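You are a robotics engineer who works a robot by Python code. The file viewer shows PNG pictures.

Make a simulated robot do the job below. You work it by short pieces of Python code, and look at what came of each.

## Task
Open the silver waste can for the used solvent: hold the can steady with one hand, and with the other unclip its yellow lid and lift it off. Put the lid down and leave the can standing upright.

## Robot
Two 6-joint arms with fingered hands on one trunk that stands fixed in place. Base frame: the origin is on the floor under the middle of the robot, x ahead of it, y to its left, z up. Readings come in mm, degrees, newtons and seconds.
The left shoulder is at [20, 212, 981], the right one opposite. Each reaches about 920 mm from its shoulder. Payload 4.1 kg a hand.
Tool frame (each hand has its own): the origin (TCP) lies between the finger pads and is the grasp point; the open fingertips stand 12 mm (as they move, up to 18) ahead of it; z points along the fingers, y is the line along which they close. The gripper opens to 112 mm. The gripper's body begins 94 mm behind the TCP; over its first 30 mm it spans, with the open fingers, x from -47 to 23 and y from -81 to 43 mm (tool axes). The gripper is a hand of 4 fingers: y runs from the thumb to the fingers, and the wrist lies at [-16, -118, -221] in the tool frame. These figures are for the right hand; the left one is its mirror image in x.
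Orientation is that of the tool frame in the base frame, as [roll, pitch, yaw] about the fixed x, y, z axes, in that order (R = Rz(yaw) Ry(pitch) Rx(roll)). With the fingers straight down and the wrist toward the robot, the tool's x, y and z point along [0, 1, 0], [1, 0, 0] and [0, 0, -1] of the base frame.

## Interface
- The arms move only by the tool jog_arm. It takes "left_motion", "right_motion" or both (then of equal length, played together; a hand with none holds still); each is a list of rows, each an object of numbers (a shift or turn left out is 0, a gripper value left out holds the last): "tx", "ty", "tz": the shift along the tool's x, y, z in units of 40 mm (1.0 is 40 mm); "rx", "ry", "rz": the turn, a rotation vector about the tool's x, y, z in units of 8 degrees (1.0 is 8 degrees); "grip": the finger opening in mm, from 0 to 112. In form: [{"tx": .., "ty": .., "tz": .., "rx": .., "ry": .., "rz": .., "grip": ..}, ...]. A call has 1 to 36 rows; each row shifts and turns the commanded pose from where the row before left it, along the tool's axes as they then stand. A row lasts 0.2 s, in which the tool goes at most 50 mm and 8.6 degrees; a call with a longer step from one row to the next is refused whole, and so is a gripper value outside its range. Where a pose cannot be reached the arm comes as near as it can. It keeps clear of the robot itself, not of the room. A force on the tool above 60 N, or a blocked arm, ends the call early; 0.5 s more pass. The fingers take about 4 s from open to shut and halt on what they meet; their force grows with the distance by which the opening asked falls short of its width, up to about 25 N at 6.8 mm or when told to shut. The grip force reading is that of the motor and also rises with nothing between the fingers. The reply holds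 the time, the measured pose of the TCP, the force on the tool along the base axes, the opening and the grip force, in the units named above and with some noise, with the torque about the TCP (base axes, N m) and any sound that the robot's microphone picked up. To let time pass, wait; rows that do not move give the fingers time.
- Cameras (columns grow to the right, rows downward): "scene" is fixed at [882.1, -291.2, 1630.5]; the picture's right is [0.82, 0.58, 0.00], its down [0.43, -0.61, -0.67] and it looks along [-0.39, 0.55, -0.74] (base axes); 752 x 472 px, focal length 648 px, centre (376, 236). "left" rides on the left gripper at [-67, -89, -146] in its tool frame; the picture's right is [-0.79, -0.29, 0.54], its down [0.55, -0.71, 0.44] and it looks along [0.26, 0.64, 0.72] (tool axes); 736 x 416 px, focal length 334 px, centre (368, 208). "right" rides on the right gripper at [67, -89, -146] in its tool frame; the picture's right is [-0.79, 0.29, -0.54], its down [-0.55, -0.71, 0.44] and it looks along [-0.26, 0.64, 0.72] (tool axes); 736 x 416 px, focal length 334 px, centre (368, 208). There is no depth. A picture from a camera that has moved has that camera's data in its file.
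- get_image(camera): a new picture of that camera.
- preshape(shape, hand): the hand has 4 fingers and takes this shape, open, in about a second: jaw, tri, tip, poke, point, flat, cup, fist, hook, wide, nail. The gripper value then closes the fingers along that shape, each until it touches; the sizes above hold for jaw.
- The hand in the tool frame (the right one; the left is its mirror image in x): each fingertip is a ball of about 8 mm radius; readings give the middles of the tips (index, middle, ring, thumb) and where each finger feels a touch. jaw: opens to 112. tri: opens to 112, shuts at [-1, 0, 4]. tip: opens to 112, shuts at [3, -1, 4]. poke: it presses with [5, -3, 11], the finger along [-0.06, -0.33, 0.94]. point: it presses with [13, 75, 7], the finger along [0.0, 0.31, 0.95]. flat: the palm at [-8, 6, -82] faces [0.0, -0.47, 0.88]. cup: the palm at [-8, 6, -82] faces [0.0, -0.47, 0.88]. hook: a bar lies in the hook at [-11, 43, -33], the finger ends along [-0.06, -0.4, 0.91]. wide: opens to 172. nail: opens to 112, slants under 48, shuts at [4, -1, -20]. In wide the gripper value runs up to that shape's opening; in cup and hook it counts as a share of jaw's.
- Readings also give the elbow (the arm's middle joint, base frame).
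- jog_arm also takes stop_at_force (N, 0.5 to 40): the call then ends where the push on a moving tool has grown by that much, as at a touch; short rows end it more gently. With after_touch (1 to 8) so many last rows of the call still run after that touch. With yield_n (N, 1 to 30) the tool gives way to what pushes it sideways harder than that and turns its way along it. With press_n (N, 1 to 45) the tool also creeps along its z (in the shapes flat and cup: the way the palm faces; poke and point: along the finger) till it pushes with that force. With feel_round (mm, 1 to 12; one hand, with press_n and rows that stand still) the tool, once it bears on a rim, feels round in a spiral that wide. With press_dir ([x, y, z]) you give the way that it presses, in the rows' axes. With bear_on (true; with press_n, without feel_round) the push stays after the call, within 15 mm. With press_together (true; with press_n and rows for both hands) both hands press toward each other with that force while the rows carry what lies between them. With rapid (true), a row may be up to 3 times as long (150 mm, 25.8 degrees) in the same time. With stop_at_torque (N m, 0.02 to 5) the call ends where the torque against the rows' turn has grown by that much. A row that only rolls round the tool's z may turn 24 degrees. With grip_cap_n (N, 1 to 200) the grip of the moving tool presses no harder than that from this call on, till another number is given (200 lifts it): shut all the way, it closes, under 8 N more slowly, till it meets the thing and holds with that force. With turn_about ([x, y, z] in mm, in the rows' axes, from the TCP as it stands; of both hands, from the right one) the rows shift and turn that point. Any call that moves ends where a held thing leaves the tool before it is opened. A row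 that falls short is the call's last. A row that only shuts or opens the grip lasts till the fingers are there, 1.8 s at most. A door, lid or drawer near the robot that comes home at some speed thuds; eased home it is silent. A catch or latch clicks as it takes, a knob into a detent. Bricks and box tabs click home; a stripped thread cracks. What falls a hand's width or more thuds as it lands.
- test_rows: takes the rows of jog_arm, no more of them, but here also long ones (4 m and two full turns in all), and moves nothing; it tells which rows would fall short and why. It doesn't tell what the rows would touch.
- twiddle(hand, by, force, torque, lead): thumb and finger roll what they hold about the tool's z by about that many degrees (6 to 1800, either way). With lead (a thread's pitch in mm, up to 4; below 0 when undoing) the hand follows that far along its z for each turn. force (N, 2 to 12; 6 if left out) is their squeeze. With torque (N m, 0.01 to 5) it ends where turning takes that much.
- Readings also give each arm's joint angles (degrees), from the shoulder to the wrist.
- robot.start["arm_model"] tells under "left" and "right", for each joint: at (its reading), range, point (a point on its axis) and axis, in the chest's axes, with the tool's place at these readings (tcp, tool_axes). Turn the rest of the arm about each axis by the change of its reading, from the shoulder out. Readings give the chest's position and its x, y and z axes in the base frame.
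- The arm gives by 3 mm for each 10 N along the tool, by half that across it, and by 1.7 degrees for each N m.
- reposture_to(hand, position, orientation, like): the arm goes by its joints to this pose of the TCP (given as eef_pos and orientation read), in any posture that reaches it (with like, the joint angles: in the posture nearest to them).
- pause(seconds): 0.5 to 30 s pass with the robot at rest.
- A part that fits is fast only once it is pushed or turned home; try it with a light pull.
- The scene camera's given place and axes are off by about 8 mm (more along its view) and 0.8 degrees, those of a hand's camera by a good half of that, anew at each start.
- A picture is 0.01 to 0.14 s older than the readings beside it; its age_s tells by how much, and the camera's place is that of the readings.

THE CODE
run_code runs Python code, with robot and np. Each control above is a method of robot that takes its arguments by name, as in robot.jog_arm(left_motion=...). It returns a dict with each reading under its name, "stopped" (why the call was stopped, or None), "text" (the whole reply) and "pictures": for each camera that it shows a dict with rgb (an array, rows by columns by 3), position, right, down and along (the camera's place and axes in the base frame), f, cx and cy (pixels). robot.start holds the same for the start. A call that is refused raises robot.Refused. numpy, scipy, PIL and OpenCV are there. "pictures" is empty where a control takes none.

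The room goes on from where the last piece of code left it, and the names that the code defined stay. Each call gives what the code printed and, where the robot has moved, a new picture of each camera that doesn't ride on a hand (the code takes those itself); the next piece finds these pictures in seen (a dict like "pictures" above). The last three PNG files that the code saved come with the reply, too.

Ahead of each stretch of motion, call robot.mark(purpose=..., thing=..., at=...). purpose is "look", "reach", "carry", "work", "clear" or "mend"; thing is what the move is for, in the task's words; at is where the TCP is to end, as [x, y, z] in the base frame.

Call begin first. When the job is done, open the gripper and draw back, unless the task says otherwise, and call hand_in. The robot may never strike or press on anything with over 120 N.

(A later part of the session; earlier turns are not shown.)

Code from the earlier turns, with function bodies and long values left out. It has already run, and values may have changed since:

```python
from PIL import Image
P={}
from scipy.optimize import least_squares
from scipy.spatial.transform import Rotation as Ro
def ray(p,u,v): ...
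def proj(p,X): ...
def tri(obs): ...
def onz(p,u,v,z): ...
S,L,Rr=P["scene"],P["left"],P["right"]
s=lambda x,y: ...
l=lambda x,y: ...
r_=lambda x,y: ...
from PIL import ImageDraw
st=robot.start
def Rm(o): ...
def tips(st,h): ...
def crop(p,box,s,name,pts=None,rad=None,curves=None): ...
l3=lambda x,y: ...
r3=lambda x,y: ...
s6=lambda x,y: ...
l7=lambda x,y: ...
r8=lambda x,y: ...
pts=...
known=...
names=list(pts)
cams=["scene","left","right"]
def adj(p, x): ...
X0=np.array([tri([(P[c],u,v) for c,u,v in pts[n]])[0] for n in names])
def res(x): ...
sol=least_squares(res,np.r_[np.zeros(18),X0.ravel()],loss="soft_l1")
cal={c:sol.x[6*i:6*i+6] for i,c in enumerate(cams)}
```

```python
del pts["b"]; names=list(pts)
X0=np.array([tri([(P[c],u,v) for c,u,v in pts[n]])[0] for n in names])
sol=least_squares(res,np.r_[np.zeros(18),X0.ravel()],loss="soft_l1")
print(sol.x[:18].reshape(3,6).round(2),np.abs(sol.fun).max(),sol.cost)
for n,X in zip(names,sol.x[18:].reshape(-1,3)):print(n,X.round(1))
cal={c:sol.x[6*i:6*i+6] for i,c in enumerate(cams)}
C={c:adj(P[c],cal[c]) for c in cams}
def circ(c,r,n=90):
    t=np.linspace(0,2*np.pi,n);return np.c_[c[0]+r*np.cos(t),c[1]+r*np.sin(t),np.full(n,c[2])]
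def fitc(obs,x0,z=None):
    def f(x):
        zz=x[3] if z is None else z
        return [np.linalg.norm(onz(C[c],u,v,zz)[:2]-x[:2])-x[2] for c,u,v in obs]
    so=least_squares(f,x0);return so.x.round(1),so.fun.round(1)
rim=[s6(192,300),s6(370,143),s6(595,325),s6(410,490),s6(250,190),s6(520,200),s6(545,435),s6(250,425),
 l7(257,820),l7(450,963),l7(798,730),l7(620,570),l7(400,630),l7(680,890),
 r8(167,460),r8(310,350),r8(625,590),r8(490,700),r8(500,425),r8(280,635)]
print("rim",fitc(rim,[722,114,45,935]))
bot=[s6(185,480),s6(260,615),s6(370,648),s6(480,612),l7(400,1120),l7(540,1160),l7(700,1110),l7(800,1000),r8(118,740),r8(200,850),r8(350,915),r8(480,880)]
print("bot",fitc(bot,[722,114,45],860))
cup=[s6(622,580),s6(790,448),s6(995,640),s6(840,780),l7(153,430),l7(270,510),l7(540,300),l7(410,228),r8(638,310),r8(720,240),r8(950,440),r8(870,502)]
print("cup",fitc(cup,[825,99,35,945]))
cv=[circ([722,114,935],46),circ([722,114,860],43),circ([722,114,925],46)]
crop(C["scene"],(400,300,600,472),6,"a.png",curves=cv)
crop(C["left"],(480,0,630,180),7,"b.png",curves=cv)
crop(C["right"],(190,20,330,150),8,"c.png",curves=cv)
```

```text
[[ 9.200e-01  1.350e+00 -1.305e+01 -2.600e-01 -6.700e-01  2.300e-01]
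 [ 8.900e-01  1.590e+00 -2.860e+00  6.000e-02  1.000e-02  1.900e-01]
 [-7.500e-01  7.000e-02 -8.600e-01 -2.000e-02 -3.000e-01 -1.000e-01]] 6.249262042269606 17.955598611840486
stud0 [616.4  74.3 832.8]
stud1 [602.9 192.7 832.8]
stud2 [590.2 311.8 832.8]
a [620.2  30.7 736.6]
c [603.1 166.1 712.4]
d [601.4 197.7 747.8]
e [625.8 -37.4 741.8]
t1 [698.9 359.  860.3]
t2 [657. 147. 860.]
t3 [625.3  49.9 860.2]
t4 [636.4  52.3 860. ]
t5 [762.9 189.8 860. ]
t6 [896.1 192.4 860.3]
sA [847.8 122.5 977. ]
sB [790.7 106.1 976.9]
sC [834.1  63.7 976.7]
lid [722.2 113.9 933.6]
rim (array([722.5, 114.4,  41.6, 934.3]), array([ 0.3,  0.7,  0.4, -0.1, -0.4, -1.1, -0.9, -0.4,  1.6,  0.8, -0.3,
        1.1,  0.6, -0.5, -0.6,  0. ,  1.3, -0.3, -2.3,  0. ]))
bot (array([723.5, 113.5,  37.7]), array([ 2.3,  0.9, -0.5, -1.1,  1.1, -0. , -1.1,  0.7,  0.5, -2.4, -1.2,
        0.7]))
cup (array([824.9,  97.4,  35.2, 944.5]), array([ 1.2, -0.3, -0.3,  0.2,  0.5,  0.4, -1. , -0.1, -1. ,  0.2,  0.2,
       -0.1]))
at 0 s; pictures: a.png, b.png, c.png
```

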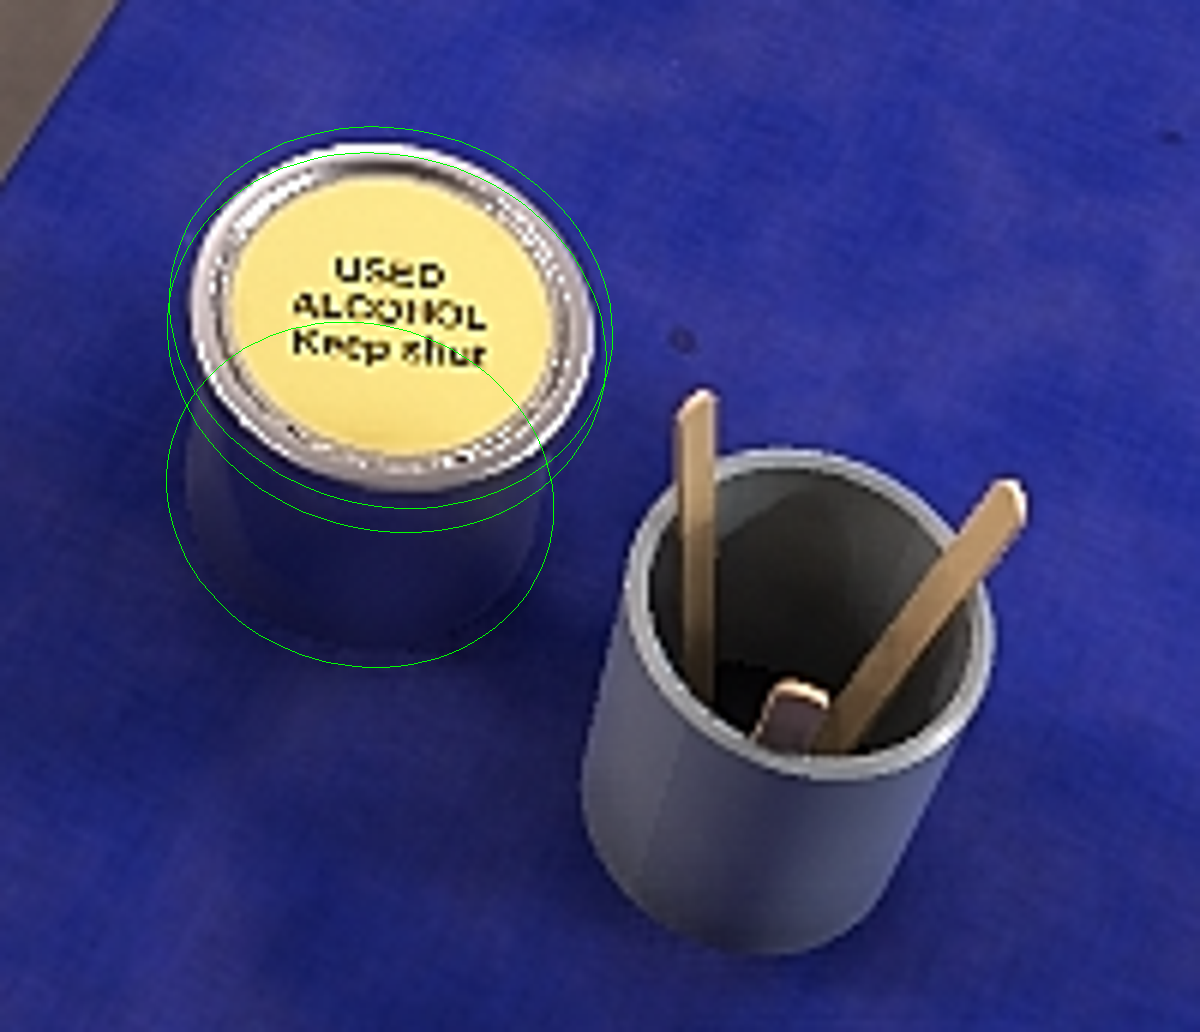

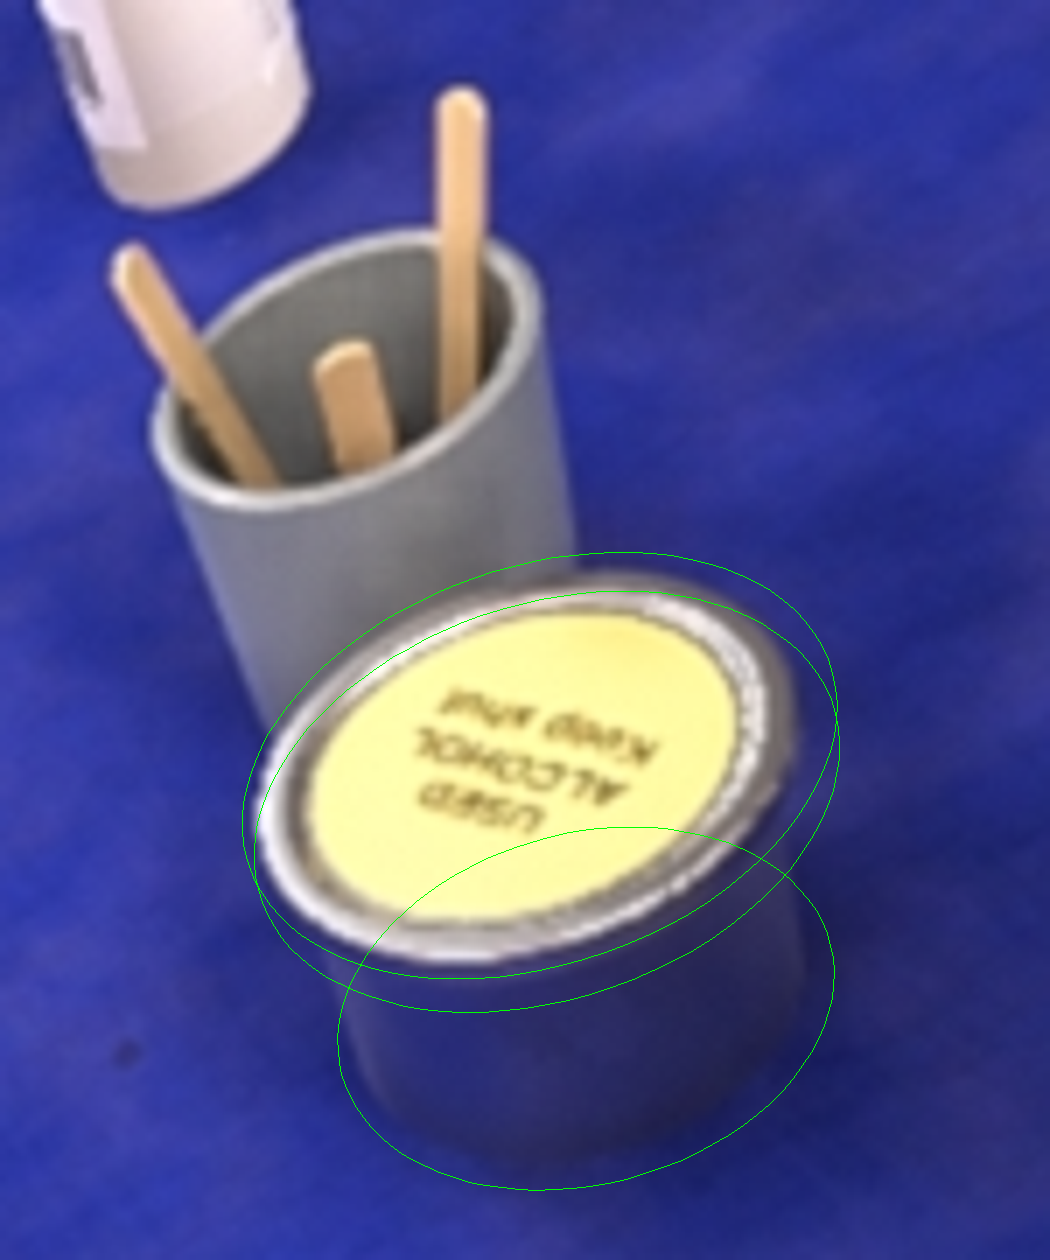

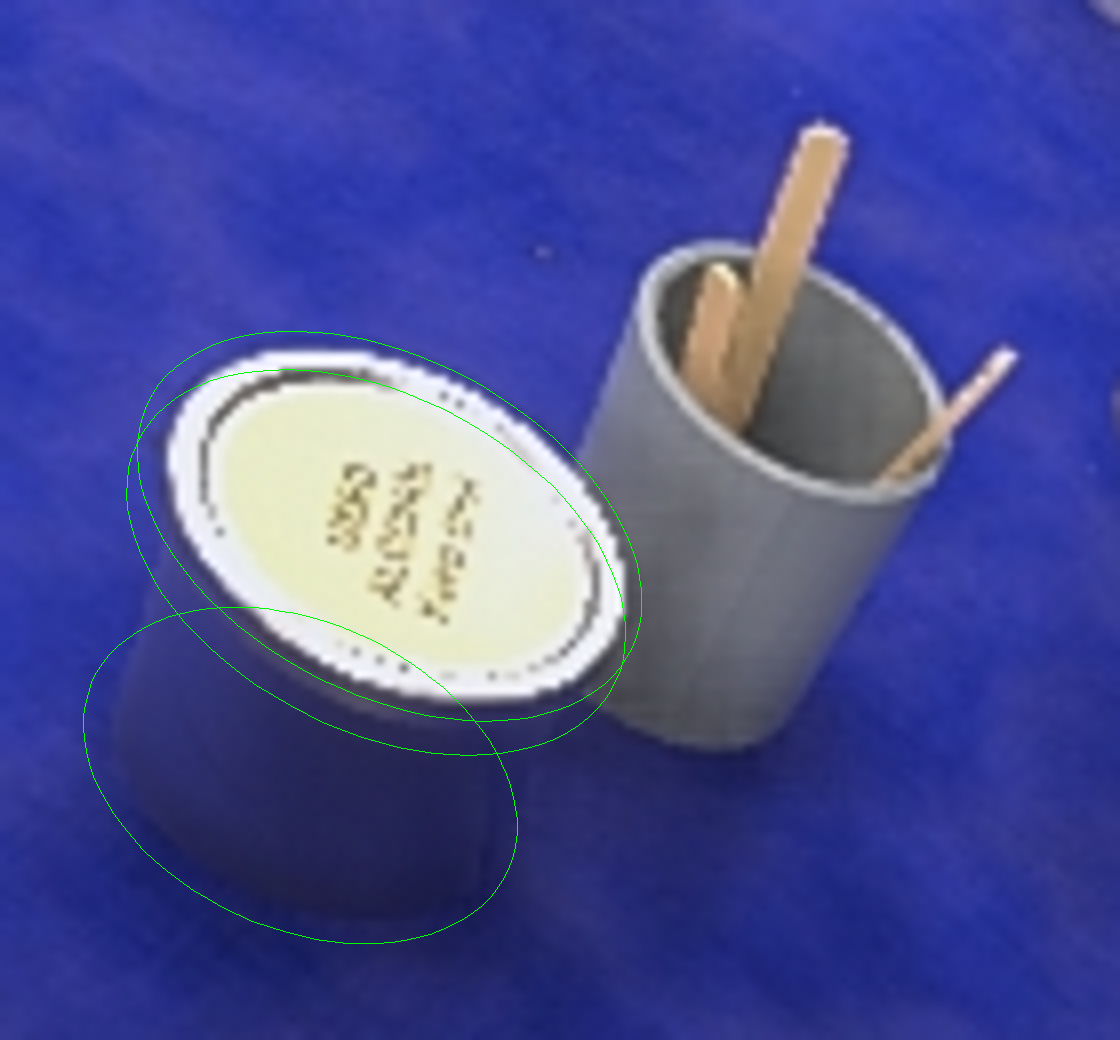

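```python
def grab(c,n=4):
    ps=[robot.get_image(camera=c)["pictures"][c] for _ in range(n)]
    p=dict(ps[-1]);p["rgb"]=np.mean([q["rgb"] for q in ps],0).round().astype(np.uint8)
    for k in ["position","right","down","along"]: p[k]=np.mean([q[k] for q in ps],0)
    return adj(p,cal[c])
def gam(p,g=0.55):
    q=dict(p);q["rgb"]=(255*(p["rgb"]/255.)**g).astype(np.uint8);return q
G={c:grab(c) for c in cams}
crop(gam(G["scene"]),(420,315,510,415),11,"a.png")
crop(gam(G["left"]),(505,72,605,175),11,"b.png")
crop(gam(G["right"]),(195,55,280,142),13,"c.png")
print(robot.get_image(camera="scene")["text"])
```

```text
taken
at 0 s; pictures: a.png, b.png, c.png
```

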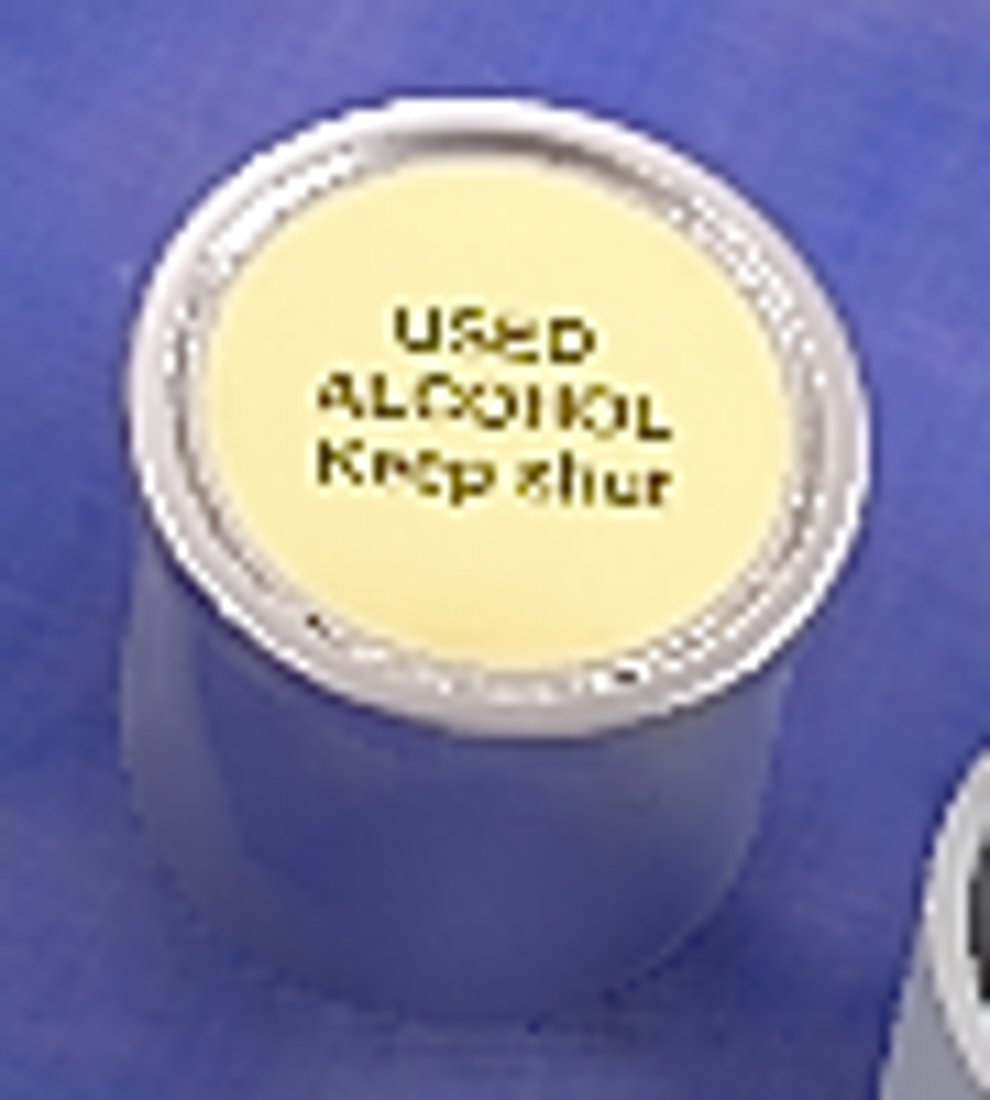

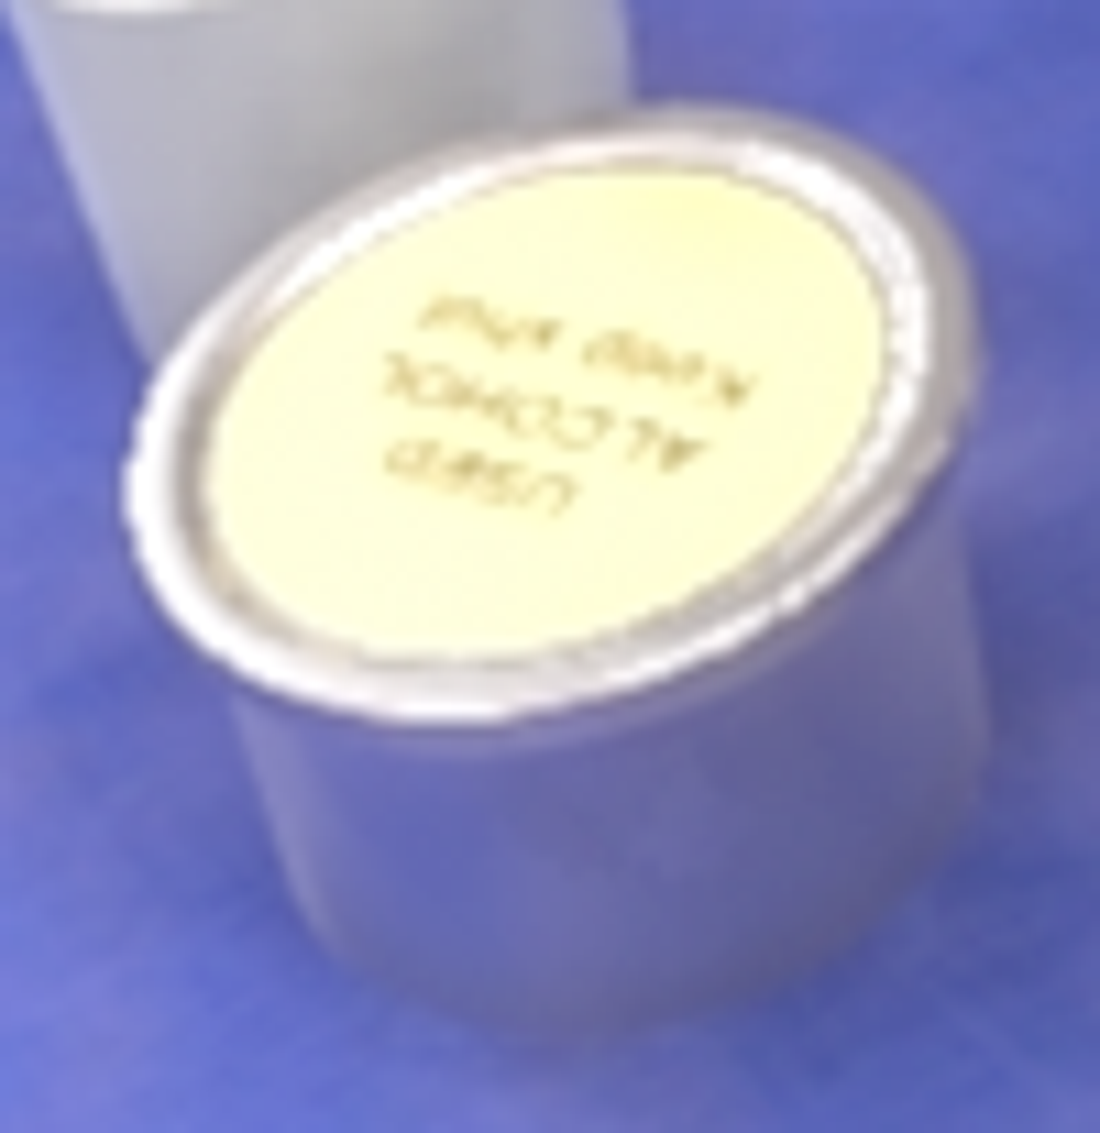

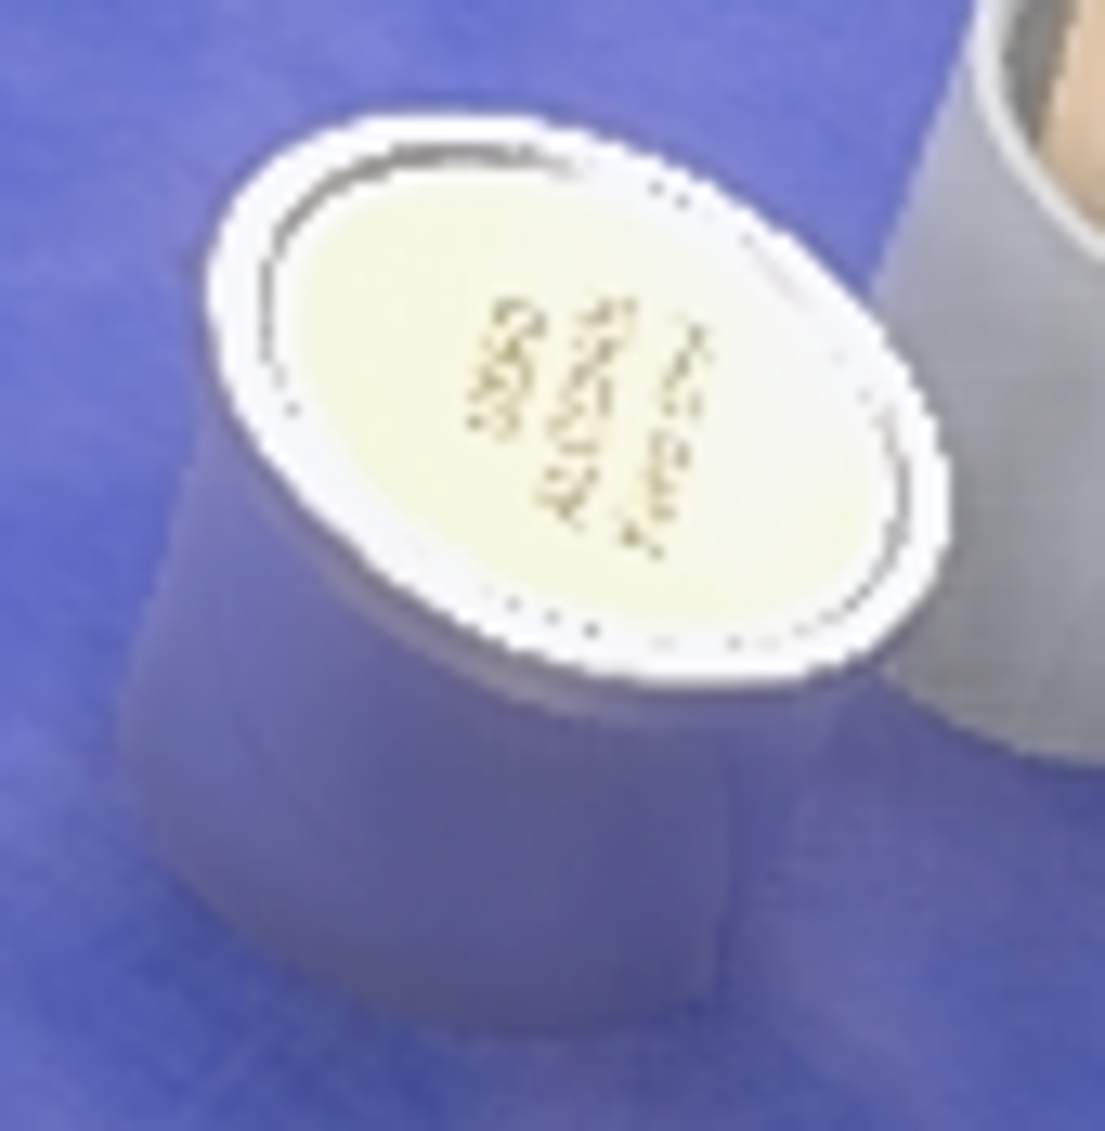

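```python
print(robot.get_image(camera="scene").keys())
AM=st["arm_model"]; CH=np.array([0,0,981.])
def fk(h,q):
    m=AM[h];R=np.eye(3);t=np.zeros(3);J=[]
    for i in range(7):
        a=np.array(m["axis"][i]);p=np.array(m["point"][i])
        J.append(R@p+t+CH)
        if np.linalg.norm(a)<.5: continue
        Ri=Ro.from_rotvec(a/np.linalg.norm(a)*np.radians(q[i]-m["at"][i])).as_matrix()
        t=t+R@(p-Ri@p);R=R@Ri
    T=Ro.from_matrix(np.array(m["tool_axes"]).T).as_matrix()
    return R@np.array(m["tcp"])+t+CH,R@T,np.array(J)
def ik(h,p,R,q0):
    idx=[0,1,3,4,5,6];rg=np.array(AM[h]["range"])[idx]
    def f(x):
        q=np.zeros(7);q[idx]=x;pp,RR,_=fk(h,q)
        return np.r_[pp-p,200*Ro.from_matrix(RR@R.T).as_rotvec()]
    so=least_squares(f,np.clip(np.array(q0)[idx],rg[:,0]+.01,rg[:,1]-.01),bounds=(rg[:,0],rg[:,1]))
    q=np.zeros(7);q[idx]=so.x;return q,np.linalg.norm(so.fun)
def az(a): return np.array([np.cos(np.radians(a)),np.sin(np.radians(a)),0])
UP=np.array([0,0,1.])
def Rtop(psi): y=az(psi);z=-UP;return np.c_[np.cross(y,z),y,z]
def Rside(a,pit):
    z=az(a)*np.cos(np.radians(pit))-UP*np.sin(np.radians(pit));y=az(a-90);return np.c_[np.cross(y,z),y,z]
can=np.array([722.5,114.2,0])
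def ease(n):
    t=np.arange(1,n+1)/n;return 0.75*(3*t**2-2*t**3)+0.25*t
def bez(ctrl,s):
    c=np.array(ctrl,float)
    while len(c)>1:c=c[:-1]*(1-s)+c[1:]*s
    return c[0]
def path(ctrl,R0,R1,n):
    rv=Ro.from_matrix(R0.T@R1).as_rotvec()
    return [(bez(ctrl,s),R0@Ro.from_rotvec(rv*s).as_matrix()) for s in ease(n)]
def torows(p0,R0,poses,grip=None):
    rows=[]
    for i,(p,R) in enumerate(poses):
        t=R0.T@(p-p0)/40;r=np.degrees(Ro.from_matrix(R0.T@R).as_rotvec())/8
        d=dict(zip(["tx","ty","tz","rx","ry","rz"],[float(round(v,5)) for v in np.r_[t,r]]))
        if grip is not None:d["grip"]=float(grip[i] if np.ndim(grip) else grip)
        rows.append(d);p0,R0=p,R
    return rows
cmd={h:fk(h,AM[h]["at"])[:2] for h in ["left","right"]}
def chk(h,poses,q0):
    Q=[]
    for p,R in poses:
        q0,e=ik(h,p,R,q0);J=fk(h,q0)[2];Q.append(q0)
        print(p.round(0),q0.round(0),round(e,1),"elb",J[3].round(0),"wr",J[5].round(0))
    return Q
np.set_printoptions(suppress=True,linewidth=160)
A=40;RH=Rside(A,12);pH=can+[0,0,906];pre=pH-az(A)*75+UP*18
pr=path([cmd["right"][0],pre-az(A)*90+UP*60,pre],cmd["right"][1],RH,18)
Qr=chk("right",pr+[(pH,RH)],AM["right"]["at"])
RL=Rtop(38);pL=can+[0,0,933]
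pl=path([cmd["left"][0],pL+UP*130+[-20,40,0],pL+UP*65],cmd["left"][1],RL,18)
Ql=chk("left",pl+[(pL+UP*30,RL),(pL,RL)],AM["left"]["at"])
print(robot.test_rows(left_motion=torows(*cmd["left"],pl+[pl[-1],(pL,RL)]),right_motion=torows(*cmd["right"],pr+[(pH,RH)]*2))["text"])
```

```text
dict_keys(['stopped', 'text', 'taken', 'pictures'])
[ 452. -122. 1171.] [-39.   6.   0.  99. -38.  57.  41.] 0.0 elb [  77. -295. 1341.] wr [ 335. -161. 1390.]
[ 462. -114. 1159.] [-38.   6.   0. 102. -39.  52.  45.] 0.0 elb [  80. -294. 1341.] wr [ 340. -159. 1374.]
[ 474. -102. 1143.] [-36.   7.   0. 106. -42.  45.  52.] 0.0 elb [  85. -292. 1340.] wr [ 346. -155. 1352.]
[ 489.  -89. 1124.] [-34.   8.   0. 110. -48.  38.  61.] 0.0 elb [  93. -290. 1339.] wr [ 353. -150. 1326.]
[ 506.  -74. 1103.] [-32.  10.   0. 115. -58.  30.  76.] 0.0 elb [ 104. -287. 1338.] wr [ 360. -144. 1296.]
[ 523.  -58. 1081.] [-28.  12.   0. 121. -79.  22. 101.] 0.0 elb [ 120. -285. 1334.] wr [ 367. -136. 1263.]
[ 541.  -42. 1059.] [ -22.   15.    0.  123. -111.   18.  134.] 0.0 elb [ 143. -286. 1326.] wr [ 374. -126. 1227.]
[ 559.  -27. 1038.] [ -18.   20.    0.  123. -138.   19.  165.] 0.0 elb [ 171. -283. 1316.] wr [ 380. -115. 1191.]
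[ 576.  -11. 1018.] [ -19.   24.    0.  121. -139.   24.  172.] 13.2 elb [ 196. -267. 1306.] wr [ 392.  -93. 1171.]
[592.   3. 999.] [ -21.   29.    0.  118. -132.   27.  172.] 32.6 elb [ 217. -247. 1297.] wr [ 409.  -70. 1160.]
[607.  16. 982.] [ -23.   33.    0.  114. -126.   29.  172.] 51.3 elb [ 234. -227. 1287.] wr [ 427.  -48. 1150.]
[620.  28. 968.] [ -24.   37.    0.  110. -120.   31.  172.] 68.6 elb [ 250. -209. 1276.] wr [ 445.  -30. 1142.]
[632.  38. 955.] [ -26.   40.    0.  106. -114.   32.  172.] 84.0 elb [ 262. -192. 1265.] wr [ 461.  -13. 1135.]
[642.  47. 945.] [ -27.   44.    0.  102. -109.   33.  172.] 97.4 elb [ 273. -177. 1254.] wr [ 475.    2. 1129.]
[651.  54. 937.] [ -28.   46.    0.   98. -105.   33.  172.] 108.5 elb [ 281. -163. 1244.] wr [ 487.   15. 1124.]
[657.  60. 931.] [ -28.   49.    0.   95. -101.   34.  172.] 117.3 elb [ 287. -152. 1235.] wr [ 497.   25. 1120.]
[662.  64. 927.] [-29.  51.   0.  92. -98.  35. 172.] 123.6 elb [ 292. -143. 1228.] wr [ 504.   33. 1117.]
[665.  66. 924.] [-29.  52.   0.  91. -96.  36. 172.] 127.5 elb [ 294. -137. 1224.] wr [ 509.   39. 1116.]
[722. 114. 906.] [-31.  68.   0.  68. -96.  39. 172.] 108.2 elb [ 328.  -75. 1143.] wr [ 553.  104. 1066.]
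[ 505.  288. 1153.] [-18.   7.   0.  93. -40.  56.  36.] 0.0 elb [  95.  315. 1333.] wr [ 386.  285. 1375.]
[ 518.  279. 1147.] [-18.   9.   0.  92. -41.  55.  39.] 0.0 elb [ 108.  309. 1331.] wr [ 399.  274. 1369.]
[ 535.  268. 1139.] [-19.  12.   0.  91. -43.  55.  42.] 0.0 elb [ 125.  301. 1329.] wr [ 416.  260. 1361.]
[ 554.  254. 1130.] [-19.  15.   0.  89. -45.  54.  46.] 0.0 elb [ 145.  291. 1324.] wr [ 436.  243. 1351.]
[ 575.  240. 1119.] [-20.  19.   0.  87. -47.  55.  50.] 0.0 elb [ 167.  279. 1318.] wr [ 457.  225. 1340.]
[ 597.  224. 1107.] [-20.  23.   0.  84. -48.  55.  53.] 0.0 elb [ 190.  265. 1310.] wr [ 479.  205. 1329.]
[ 618.  209. 1095.] [-21.  28.   0.  80. -50.  56.  57.] 0.0 elb [ 212.  250. 1299.] wr [ 501.  185. 1316.]
[ 638.  193. 1083.] [-21.  32.   0.  76. -51.  57.  59.] 0.0 elb [ 234.  234. 1287.] wr [ 522.  166. 1304.]
[ 656.  179. 1070.] [-22.  37.   0.  71. -51.  59.  62.] 0.0 elb [ 254.  218. 1273.] wr [ 541.  147. 1292.]
[ 672.  166. 1058.] [-22.  41.   0.  66. -52.  61.  64.] 0.0 elb [ 272.  202. 1257.] wr [ 559.  130. 1280.]
[ 686.  154. 1047.] [-23.  45.   0.  61. -52.  63.  65.] 0.0 elb [ 288.  187. 1241.] wr [ 574.  114. 1268.]
[ 697.  144. 1036.] [-23.  49.   0.  56. -52.  65.  67.] 0.0 elb [ 301.  173. 1224.] wr [ 586.  100. 1258.]
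[ 706.  136. 1027.] [-23.  53.   0.  52. -52.  67.  68.] 0.0 elb [ 312.  160. 1208.] wr [ 597.   87. 1248.]
[ 712.  128. 1018.] [-24.  56.   0.  47. -52.  69.  68.] 0.0 elb [ 321.  148. 1194.] wr [ 605.   77. 1240.]
[ 717.  123. 1011.] [-24.  59.   0.  44. -53.  70.  69.] 0.0 elb [ 328.  139. 1180.] wr [ 611.   68. 1232.]
[ 720.  119. 1005.] [-24.  61.   0.  40. -53.  72.  69.] 0.0 elb [ 333.  131. 1170.] wr [ 615.   62. 1226.]
[ 722.  116. 1001.] [-24.  62.   0.  38. -53.  73.  70.] 0.0 elb [ 336.  126. 1162.] wr [ 618.   57. 1222.]
[722. 114. 998.] [-24.  63.   0.  37. -53.  74.  70.] 0.0 elb [ 338.  123. 1157.] wr [ 619.   55. 1219.]
[722. 114. 963.] [-23.  61.   0.  49. -56.  67.  77.] 0.0 elb [ 335.  137. 1168.] wr [ 619.   55. 1184.]
[722. 114. 933.] [-22.  60.   0.  56. -58.  63.  83.] 0.0 elb [ 337.  143. 1168.] wr [ 619.   55. 1154.]
right hand would fall short: row 9, 10, 11, 12, 13, 14, 15, 16, 17, 18, 19, 20 (row 9: joint 6 at its end (1 is at the shoulder); short by 18.0 mm and 5.0 degrees; another posture of the arm reaches the last pose)
left fingertips at the last pose, as now bent (base frame): [[780.0, 144.0, 928.0], [766.0, 163.0, 928.0], [752.0, 181.0, 932.0], [672.0, 75.0, 930.0]]
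right fingertips at the last pose, as now bent (base frame): [[768.0, 70.0, 916.0], [765.0, 66.0, 894.0], [758.0, 60.0, 872.0], [683.0, 164.0, 905.0]]
at 0 s; pictures: scene
```

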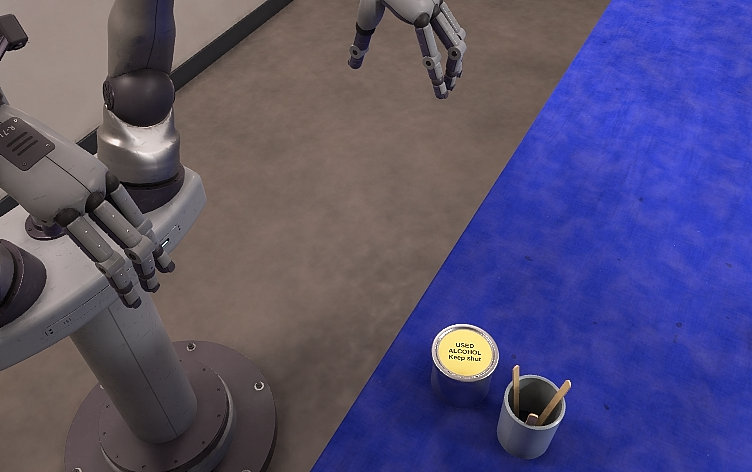

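```python
qpre,e=ik("right",pre,RH,[-10,50,0,110,0,-50,50]);print(qpre.round(1),e)
qH,e=ik("right",pH,RH,qpre);print(qH.round(1),e,fk("right",qH)[2].round(0))
q0=np.array(AM["right"]["at"])
pr=[fk("right",q0+(qpre-q0)*s)[:2] for s in ease(18)]
for p,R in pr:print(p.round(0),R[:,2].round(2))
rr=torows(*cmd["right"],pr)
print(max(np.linalg.norm([r["tx"],r["ty"],r["tz"]])*40 for r in rr),max(np.linalg.norm([r["rx"],r["ry"],r["rz"]])*8 for r in rr))
print(robot.test_rows(left_motion=torows(*cmd["left"],pl+[pl[-1],(pL,RL)]),right_motion=torows(*cmd["right"],pr+[(pH,RH)]*2))["text"])
print("right cam",pH+RH@[67,-89,-146],"left cam",pL+RL@[-67,-89,-146])
print(fk("left",Ql[-1])[2].round(0))
```

```text
[-33.2  59.7   0.   97.2  39.1 -61.6  47.9] 4.363372326766225e-13
[-32.9  69.4   0.   75.6  44.  -52.5  38.5] 4.918252211336725e-13 [[  20. -157.  830.]
 [  20. -212.  981.]
 [ 108. -172. 1037.]
 [ 323.  -61. 1140.]
 [ 391.   -1. 1105.]
 [ 478.   63.  936.]
 [ 547.   66.  924.]]
[ 451. -112. 1173.] [-0.    0.04 -1.  ]
[ 459.  -88. 1165.] [-0.01  0.1  -1.  ]
[ 468.  -56. 1154.] [-0.02  0.18 -0.98]
[ 479.  -20. 1142.] [-0.03  0.28 -0.96]
[ 491.   19. 1130.] [-0.04  0.39 -0.92]
[ 505.   57. 1118.] [-0.05  0.5  -0.86]
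[ 521.   92. 1106.] [-0.04  0.61 -0.79]
[ 539.  120. 1094.] [-0.01  0.72 -0.7 ]
[ 560.  141. 1081.] [ 0.04  0.8  -0.6 ]
[ 583.  153. 1065.] [ 0.11  0.86 -0.51]
[ 605.  156. 1047.] [ 0.21  0.88 -0.42]
[ 625.  151. 1026.] [ 0.31  0.88 -0.35]
[ 642.  139. 1004.] [ 0.42  0.86 -0.3 ]
[653. 123. 982.] [ 0.52  0.82 -0.26]
[661. 105. 962.] [ 0.6   0.76 -0.23]
[664.  89. 945.] [ 0.67  0.71 -0.22]
[665.  75. 932.] [ 0.72  0.66 -0.21]
[665.  66. 924.] [ 0.75  0.63 -0.21]
42.22366183267387 8.57592841686543
every row is in reach
left fingertips at the last pose, as now bent (base frame): [[780.0, 144.0, 928.0], [766.0, 163.0, 928.0], [752.0, 181.0, 932.0], [672.0, 75.0, 930.0]]
right fingertips at the last pose, as now bent (base frame): [[768.0, 70.0, 916.0], [765.0, 66.0, 894.0], [758.0, 61.0, 872.0], [683.0, 164.0, 905.0]]
right cam [ 566.56450365   99.53583128 1001.89099611] left cam [ 693.61636178    6.6094082  1079.        ]
[[  20.  157.  830.]
 [  20.  212.  981.]
 [ 110.  197. 1045.]
 [ 337.  143. 1168.]
 [ 426.  107. 1174.]
 [ 619.   55. 1154.]
 [ 652.   80. 1099.]]
at 0 s; pictures: scene
```

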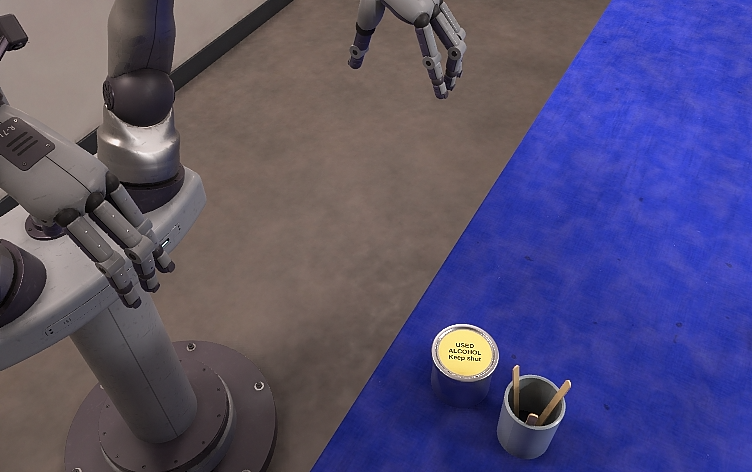

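```python
pl0,Rl0=cmd["left"]
for n,a,b in [("thumb IP",(595,970),(158,417)),("thumb MCP",(290,825),(250,222)),("index PIP",(319,160),(748,505))]:
    X,e=tri([(C["left"],250+a[0]/4,120+a[1]/4),(C["scene"],335+b[0]/8,b[1]/8)])
    print(n,(Rl0.T@(X-pl0)).round(0),e)
A=42;RH=Rside(A,10);pH=can+[0,0,907];pre=pH-az(A)*72+UP*16
PSI=38;RL=Rtop(PSI)
qpre,e=ik("right",pre,RH,qpre)
def jpath(h,ctrl,q0,q1,n):
    out=[];Q=[];x=np.array(q0)[[0,1,3]]
    for s in ease(n):
        q=q0+(q1-q0)*s;p=bez(ctrl,s)
        def f(x):
            qq=q.copy();qq[[0,1,3]]=x;return fk(h,qq)[0]-p
        x=least_squares(f,x).x;q[[0,1,3]]=x;out.append(fk(h,q)[:2]);Q.append(q)
    return out,Q
N=22
pr,Qr=jpath("right",[cmd["right"][0],pre-az(A)*60+UP*55,pre],np.array(AM["right"]["at"]),qpre,N)
hov=pL+UP*70
pl=path([cmd["left"][0],pL+UP*140+[-30,60,0],hov],cmd["left"][1],RL,N)
def armpts(h,q):
    p,R,J=fk(h,q);K=np.r_[J[[1,3,4,5,6]],[p+R@[0,-20,-100]],[p]]
    return np.concatenate([np.linspace(K[i],K[i+1],15) for i in range(len(K)-1)])
ql=AM["left"]["at"]
for i in range(N):
    ql,e=ik("left",*pl[i],ql)
    d=np.linalg.norm(armpts("left",ql)[:,None]-armpts("right",Qr[i])[None],axis=2).min()
    p,R=pr[i];tp=p+np.array(st["right_fingertips"])@R.T
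    print(p.round(0),Qr[i].round(0),R[:,2].round(2),"armdist",round(d),"lowtip",tp[:,2].min().round(0),"tip-can",np.linalg.norm((tp-can)[:,:2],axis=1).min().round(0))
rr=torows(*cmd["right"],pr);rl=torows(*cmd["left"],pl,grip=100)
print(max(np.linalg.norm([r["tx"],r["ty"],r["tz"]])*40 for r in rr),max(np.linalg.norm([r["rx"],r["ry"],r["rz"]])*8 for r in rr))
print(robot.test_rows(left_motion=rl,right_motion=rr)["text"])
```

```text
thumb IP [-13. -56. -23.] [array([1.6, 0.5]), array([ 0.4, -0.3])]
thumb MCP [ -5. -44. -56.] [array([ 0.1, -0. ]), array([ 0., -0.])]
index PIP [-21.  47. -40.] [array([-0.6, -0.1]), array([-0.2,  0.2])]
[ 451. -123. 1173.] [-38.   6.   0.  98. -36.  58.  38.] [-0.01  0.03 -1.  ] armdist 415 lowtip 1169.0 tip-can 301.0
[ 460. -116. 1163.] [-37.   7.   0.  98. -34.  55.  38.] [-0.01  0.07 -1.  ] armdist 402 lowtip 1158.0 tip-can 290.0
[ 471. -106. 1151.] [-35.   8.   0.  98. -32.  51.  39.] [-0.02  0.13 -0.99] armdist 386 lowtip 1145.0 tip-can 276.0
[ 484.  -95. 1136.] [-33.  10.   0.  99. -29.  46.  39.] [-0.03  0.2  -0.98] armdist 367 lowtip 1129.0 tip-can 259.0
[ 498.  -83. 1120.] [-31.  12.   0. 100. -26.  41.  40.] [-0.04  0.29 -0.96] armdist 346 lowtip 1110.0 tip-can 241.0
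[ 513.  -70. 1103.] [-29.  14.   0. 100. -22.  34.  41.] [-0.04  0.37 -0.93] armdist 323 lowtip 1090.0 tip-can 222.0
[ 529.  -56. 1085.] [-27.  17.   0. 101. -19.  28.  41.] [-0.03  0.46 -0.89] armdist 299 lowtip 1068.0 tip-can 203.0
[ 545.  -42. 1067.] [-25.  19.   0. 103. -15.  21.  42.] [-0.01  0.55 -0.83] armdist 275 lowtip 1047.0 tip-can 184.0
[ 561.  -28. 1049.] [-24.  22.   0. 104. -10.  14.  43.] [ 0.02  0.63 -0.77] armdist 252 lowtip 1025.0 tip-can 166.0
[ 576.  -15. 1031.] [-23.  25.   0. 105.  -6.   6.  44.] [ 0.06  0.7  -0.71] armdist 231 lowtip 1005.0 tip-can 150.0
[ 591.   -3. 1015.] [-22.  29.   0. 106.  -1.  -2.  45.] [ 0.11  0.76 -0.64] armdist 210 lowtip 985.0 tip-can 136.0
[604.   9. 999.] [-22.  32.   0. 107.   3.  -9.  46.] [ 0.17  0.8  -0.58] armdist 192 lowtip 968.0 tip-can 123.0
[616.  20. 985.] [-23.  35.   0. 107.   7. -17.  46.] [ 0.24  0.82 -0.52] armdist 176 lowtip 952.0 tip-can 114.0
[627.  29. 972.] [-24.  39.   0. 107.  12. -24.  47.] [ 0.31  0.83 -0.46] armdist 161 lowtip 938.0 tip-can 106.0
[637.  38. 961.] [-25.  42.   0. 107.  16. -31.  48.] [ 0.39  0.83 -0.41] armdist 149 lowtip 926.0 tip-can 101.0
[645.  45. 952.] [-26.  45.   0. 106.  20. -38.  49.] [ 0.46  0.81 -0.37] armdist 139 lowtip 916.0 tip-can 97.0
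[652.  51. 944.] [-28.  49.   0. 105.  23. -44.  49.] [ 0.53  0.79 -0.32] armdist 130 lowtip 908.0 tip-can 94.0
[657.  56. 937.] [-29.  52.   0. 104.  26. -49.  50.] [ 0.59  0.76 -0.28] armdist 123 lowtip 902.0 tip-can 93.0
[662.  60. 932.] [-30.  55.   0. 102.  29. -54.  51.] [ 0.64  0.73 -0.25] armdist 117 lowtip 897.0 tip-can 92.0
[665.  63. 928.] [-31.  57.   0. 101.  31. -58.  51.] [ 0.68  0.7  -0.22] armdist 113 lowtip 893.0 tip-can 92.0
[668.  65. 925.] [-32.  59.   0.  99.  33. -61.  51.] [ 0.71  0.68 -0.19] armdist 110 lowtip 891.0 tip-can 92.0
[669.  66. 923.] [-32.  60.   0.  98.  34. -63.  52.] [ 0.73  0.66 -0.17] armdist 108 lowtip 889.0 tip-can 92.0
27.976730559520355 6.6124603004933045
every row is in reach
left fingertips at the last pose, as now bent (base frame): [[779.0, 144.0, 999.0], [766.0, 162.0, 999.0], [752.0, 181.0, 1003.0], [672.0, 75.0, 1001.0]]
right fingertips at the last pose, as now bent (base frame): [[715.0, 23.0, 934.0], [713.0, 20.0, 911.0], [707.0, 15.0, 889.0], [627.0, 115.0, 922.0]]
at 0 s; pictures: scene
```

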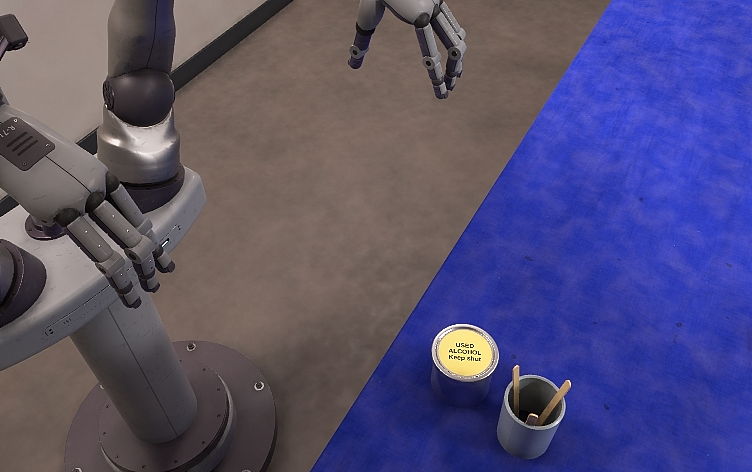

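```python
def fore(h,q):
    J=fk(h,q)[2];K=J[[1,3,4,5,6]]
    return np.concatenate([np.linspace(K[i],K[i+1],20) for i in range(len(K)-1)])
def fd(ql,qr): return np.linalg.norm(fore("left",ql)[:,None]-fore("right",qr)[None],axis=2).min()
qH,_=ik("right",pH,RH,qpre);qL,_=ik("left",pL,RL,ql)
print(fd(ql,qpre),fd(ql,qH),fd(qL,qH))
def go(left=None,right=None,gl=None,gr=None,show=True,**kw):
    a={}
    if left is not None:a["left_motion"]=torows(*cmd["left"],left,gl)
    if right is not None:a["right_motion"]=torows(*cmd["right"],right,gr)
    r=robot.jog_arm(**a,**kw)
    for h,ps in (("left",left),("right",right)):
        if ps is not None:
            cmd[h]=ps[-1] if not r["stopped"] else (np.array(r[h+"_eef_pos"]),Rm(r[h+"_orientation"]))
    if show: print(r["stopped"]);print(r["text"])
    return r
if min(fd(ql,qpre),fd(ql,qH))>105:
    robot.mark(purpose="reach",thing="silver waste can and its yellow lid",at=[float(v) for v in pH])
    r=go(pl,pr,gl=112-12*ease(N))
    G={c:grab(c,3) for c in cams}
    Image.fromarray(G["left"]["rgb"]).resize((1472,832),Image.BICUBIC).save("left.png")
    Image.fromarray(G["right"]["rgb"]).resize((1472,832),Image.BICUBIC).save("right.png")
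```

```text
146.4841268202933 129.0958224228661 138.00598106916638
None
clock: 4.9
left_eef_pos: [720.9, 113.8, 1002.7]
left_orientation: [180.0, 0.0, 128.0]
left_ft_force: [0.6, 0.2, 0.2]
left_torque: [0.02, 0.01, -0.01]
left_finger_gap: 102.5
left_gripper_force: 0.1
left_shape: jaw
left_fingertips: [[-11.3, 56.9, 5.2], [11.2, 58.0, 4.0], [33.3, 59.3, -0.2], [0.6, -59.2, 4.5]]
left_joint angles: [-24.6, 63.5, 0.0, 35.3, -52.2, 74.5, 68.7]
left_elbow: [339.5, 119.7, 1153.6]
right_eef_pos: [668.9, 65.1, 923.3]
right_orientation: [-180.0, -80.1, 42.1]
right_ft_force: [-0.1, -0.2, -0.1]
right_torque: [0.01, -0.01, 0.0]
right_finger_gap: 111.7
right_gripper_force: 0.0
right_shape: jaw
right_fingertips: [[11.7, 63.7, 4.3], [-10.9, 64.2, 3.8], [-34.3, 63.8, -0.2], [0.1, -63.5, 1.9]]
right_joint angles: [-31.9, 60.4, 0.0, 98.1, 34.0, -62.7, 51.8]
right_elbow: [307.8, -94.3, 1186.5]
left joints allow a turn about the tool's z of: [70.0, 0.0]
right joints allow a turn about the tool's z of: [60.0, -260.0]
chest position: [0.4, 0.3, 981.0]
chest axes: [[1.0, 0.0, 0.0], [0.0, 1.0, 0.0], [0.0, 0.0, 1.0]]
at 5 s; pictures: scene, left.png, right.png
```

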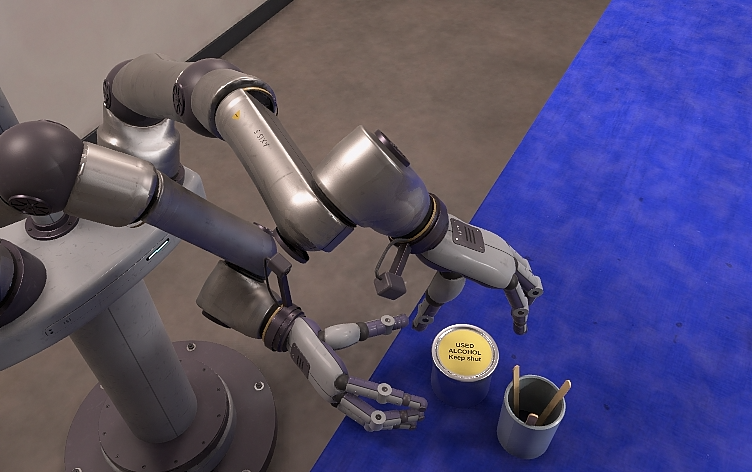

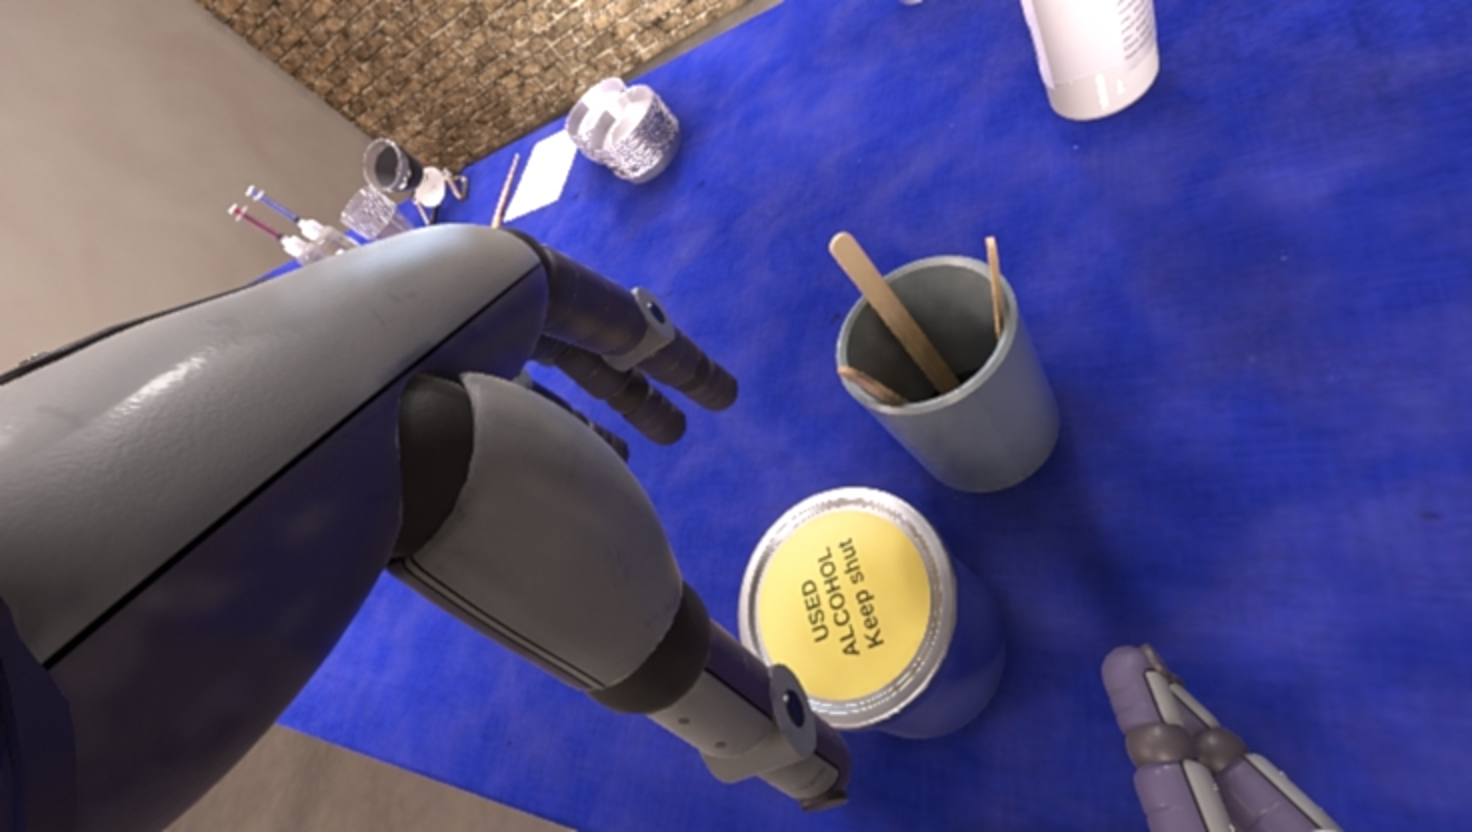

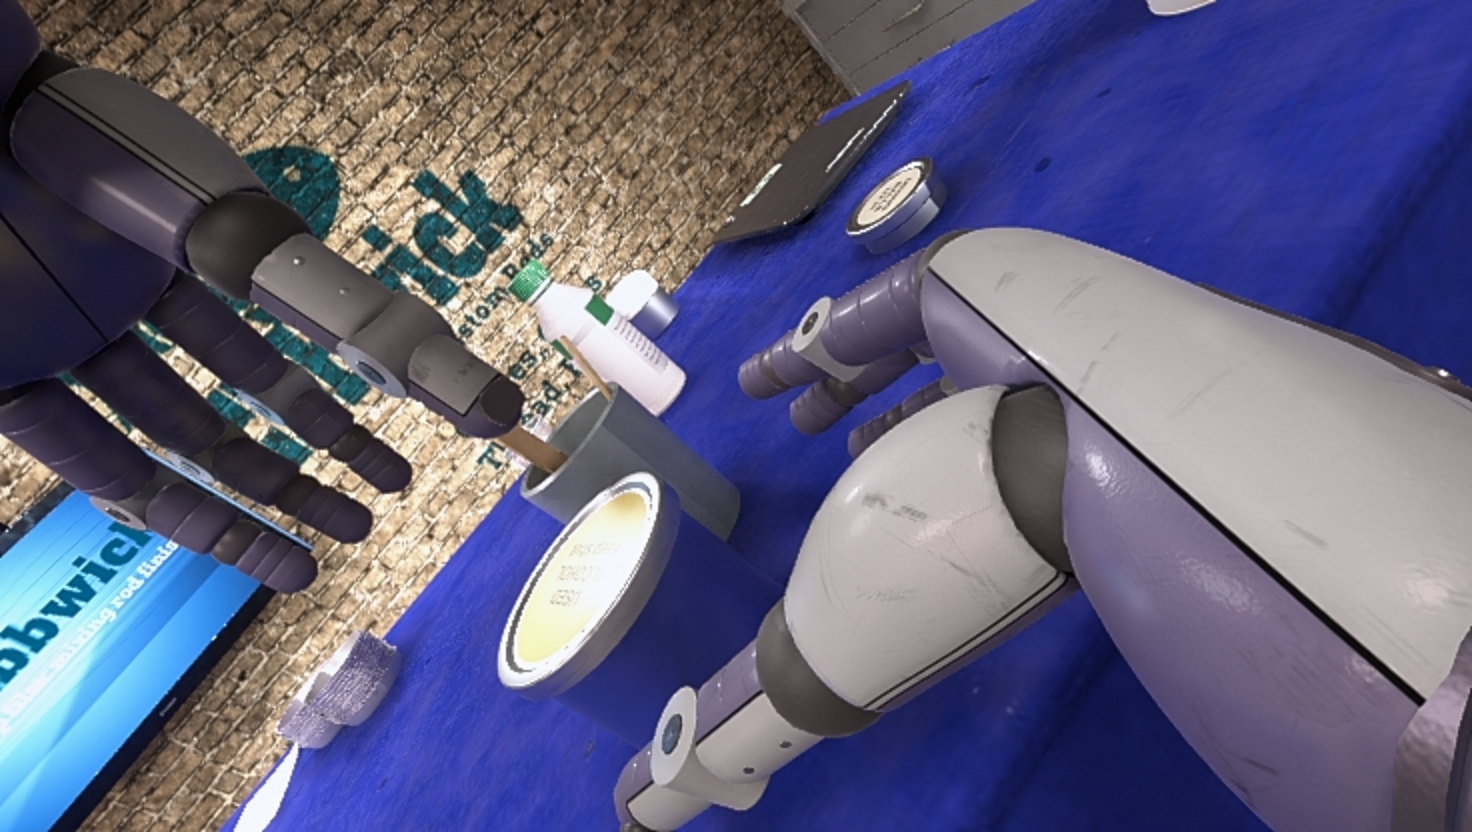

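```python
r1=r;G1=G
cv=[circ([722.5,114.2,934.3],41.6),circ([722.5,114.2,925],41.6),circ([722.5,114.2,860],38.5)]
T=np.r_[tips(r,"left"),tips(r,"right")]
crop(gam(G["left"],.7),(340,170,620,416),5,"a.png",T,8,cv)
crop(gam(G["right"],.7),(120,170,420,416),5,"b.png",T,8,cv)
crop(gam(G["scene"],.7),(280,260,580,460),5,"c.png",T,8,cv)
```

```text
at 5 s; pictures: a.png, b.png, c.png
```

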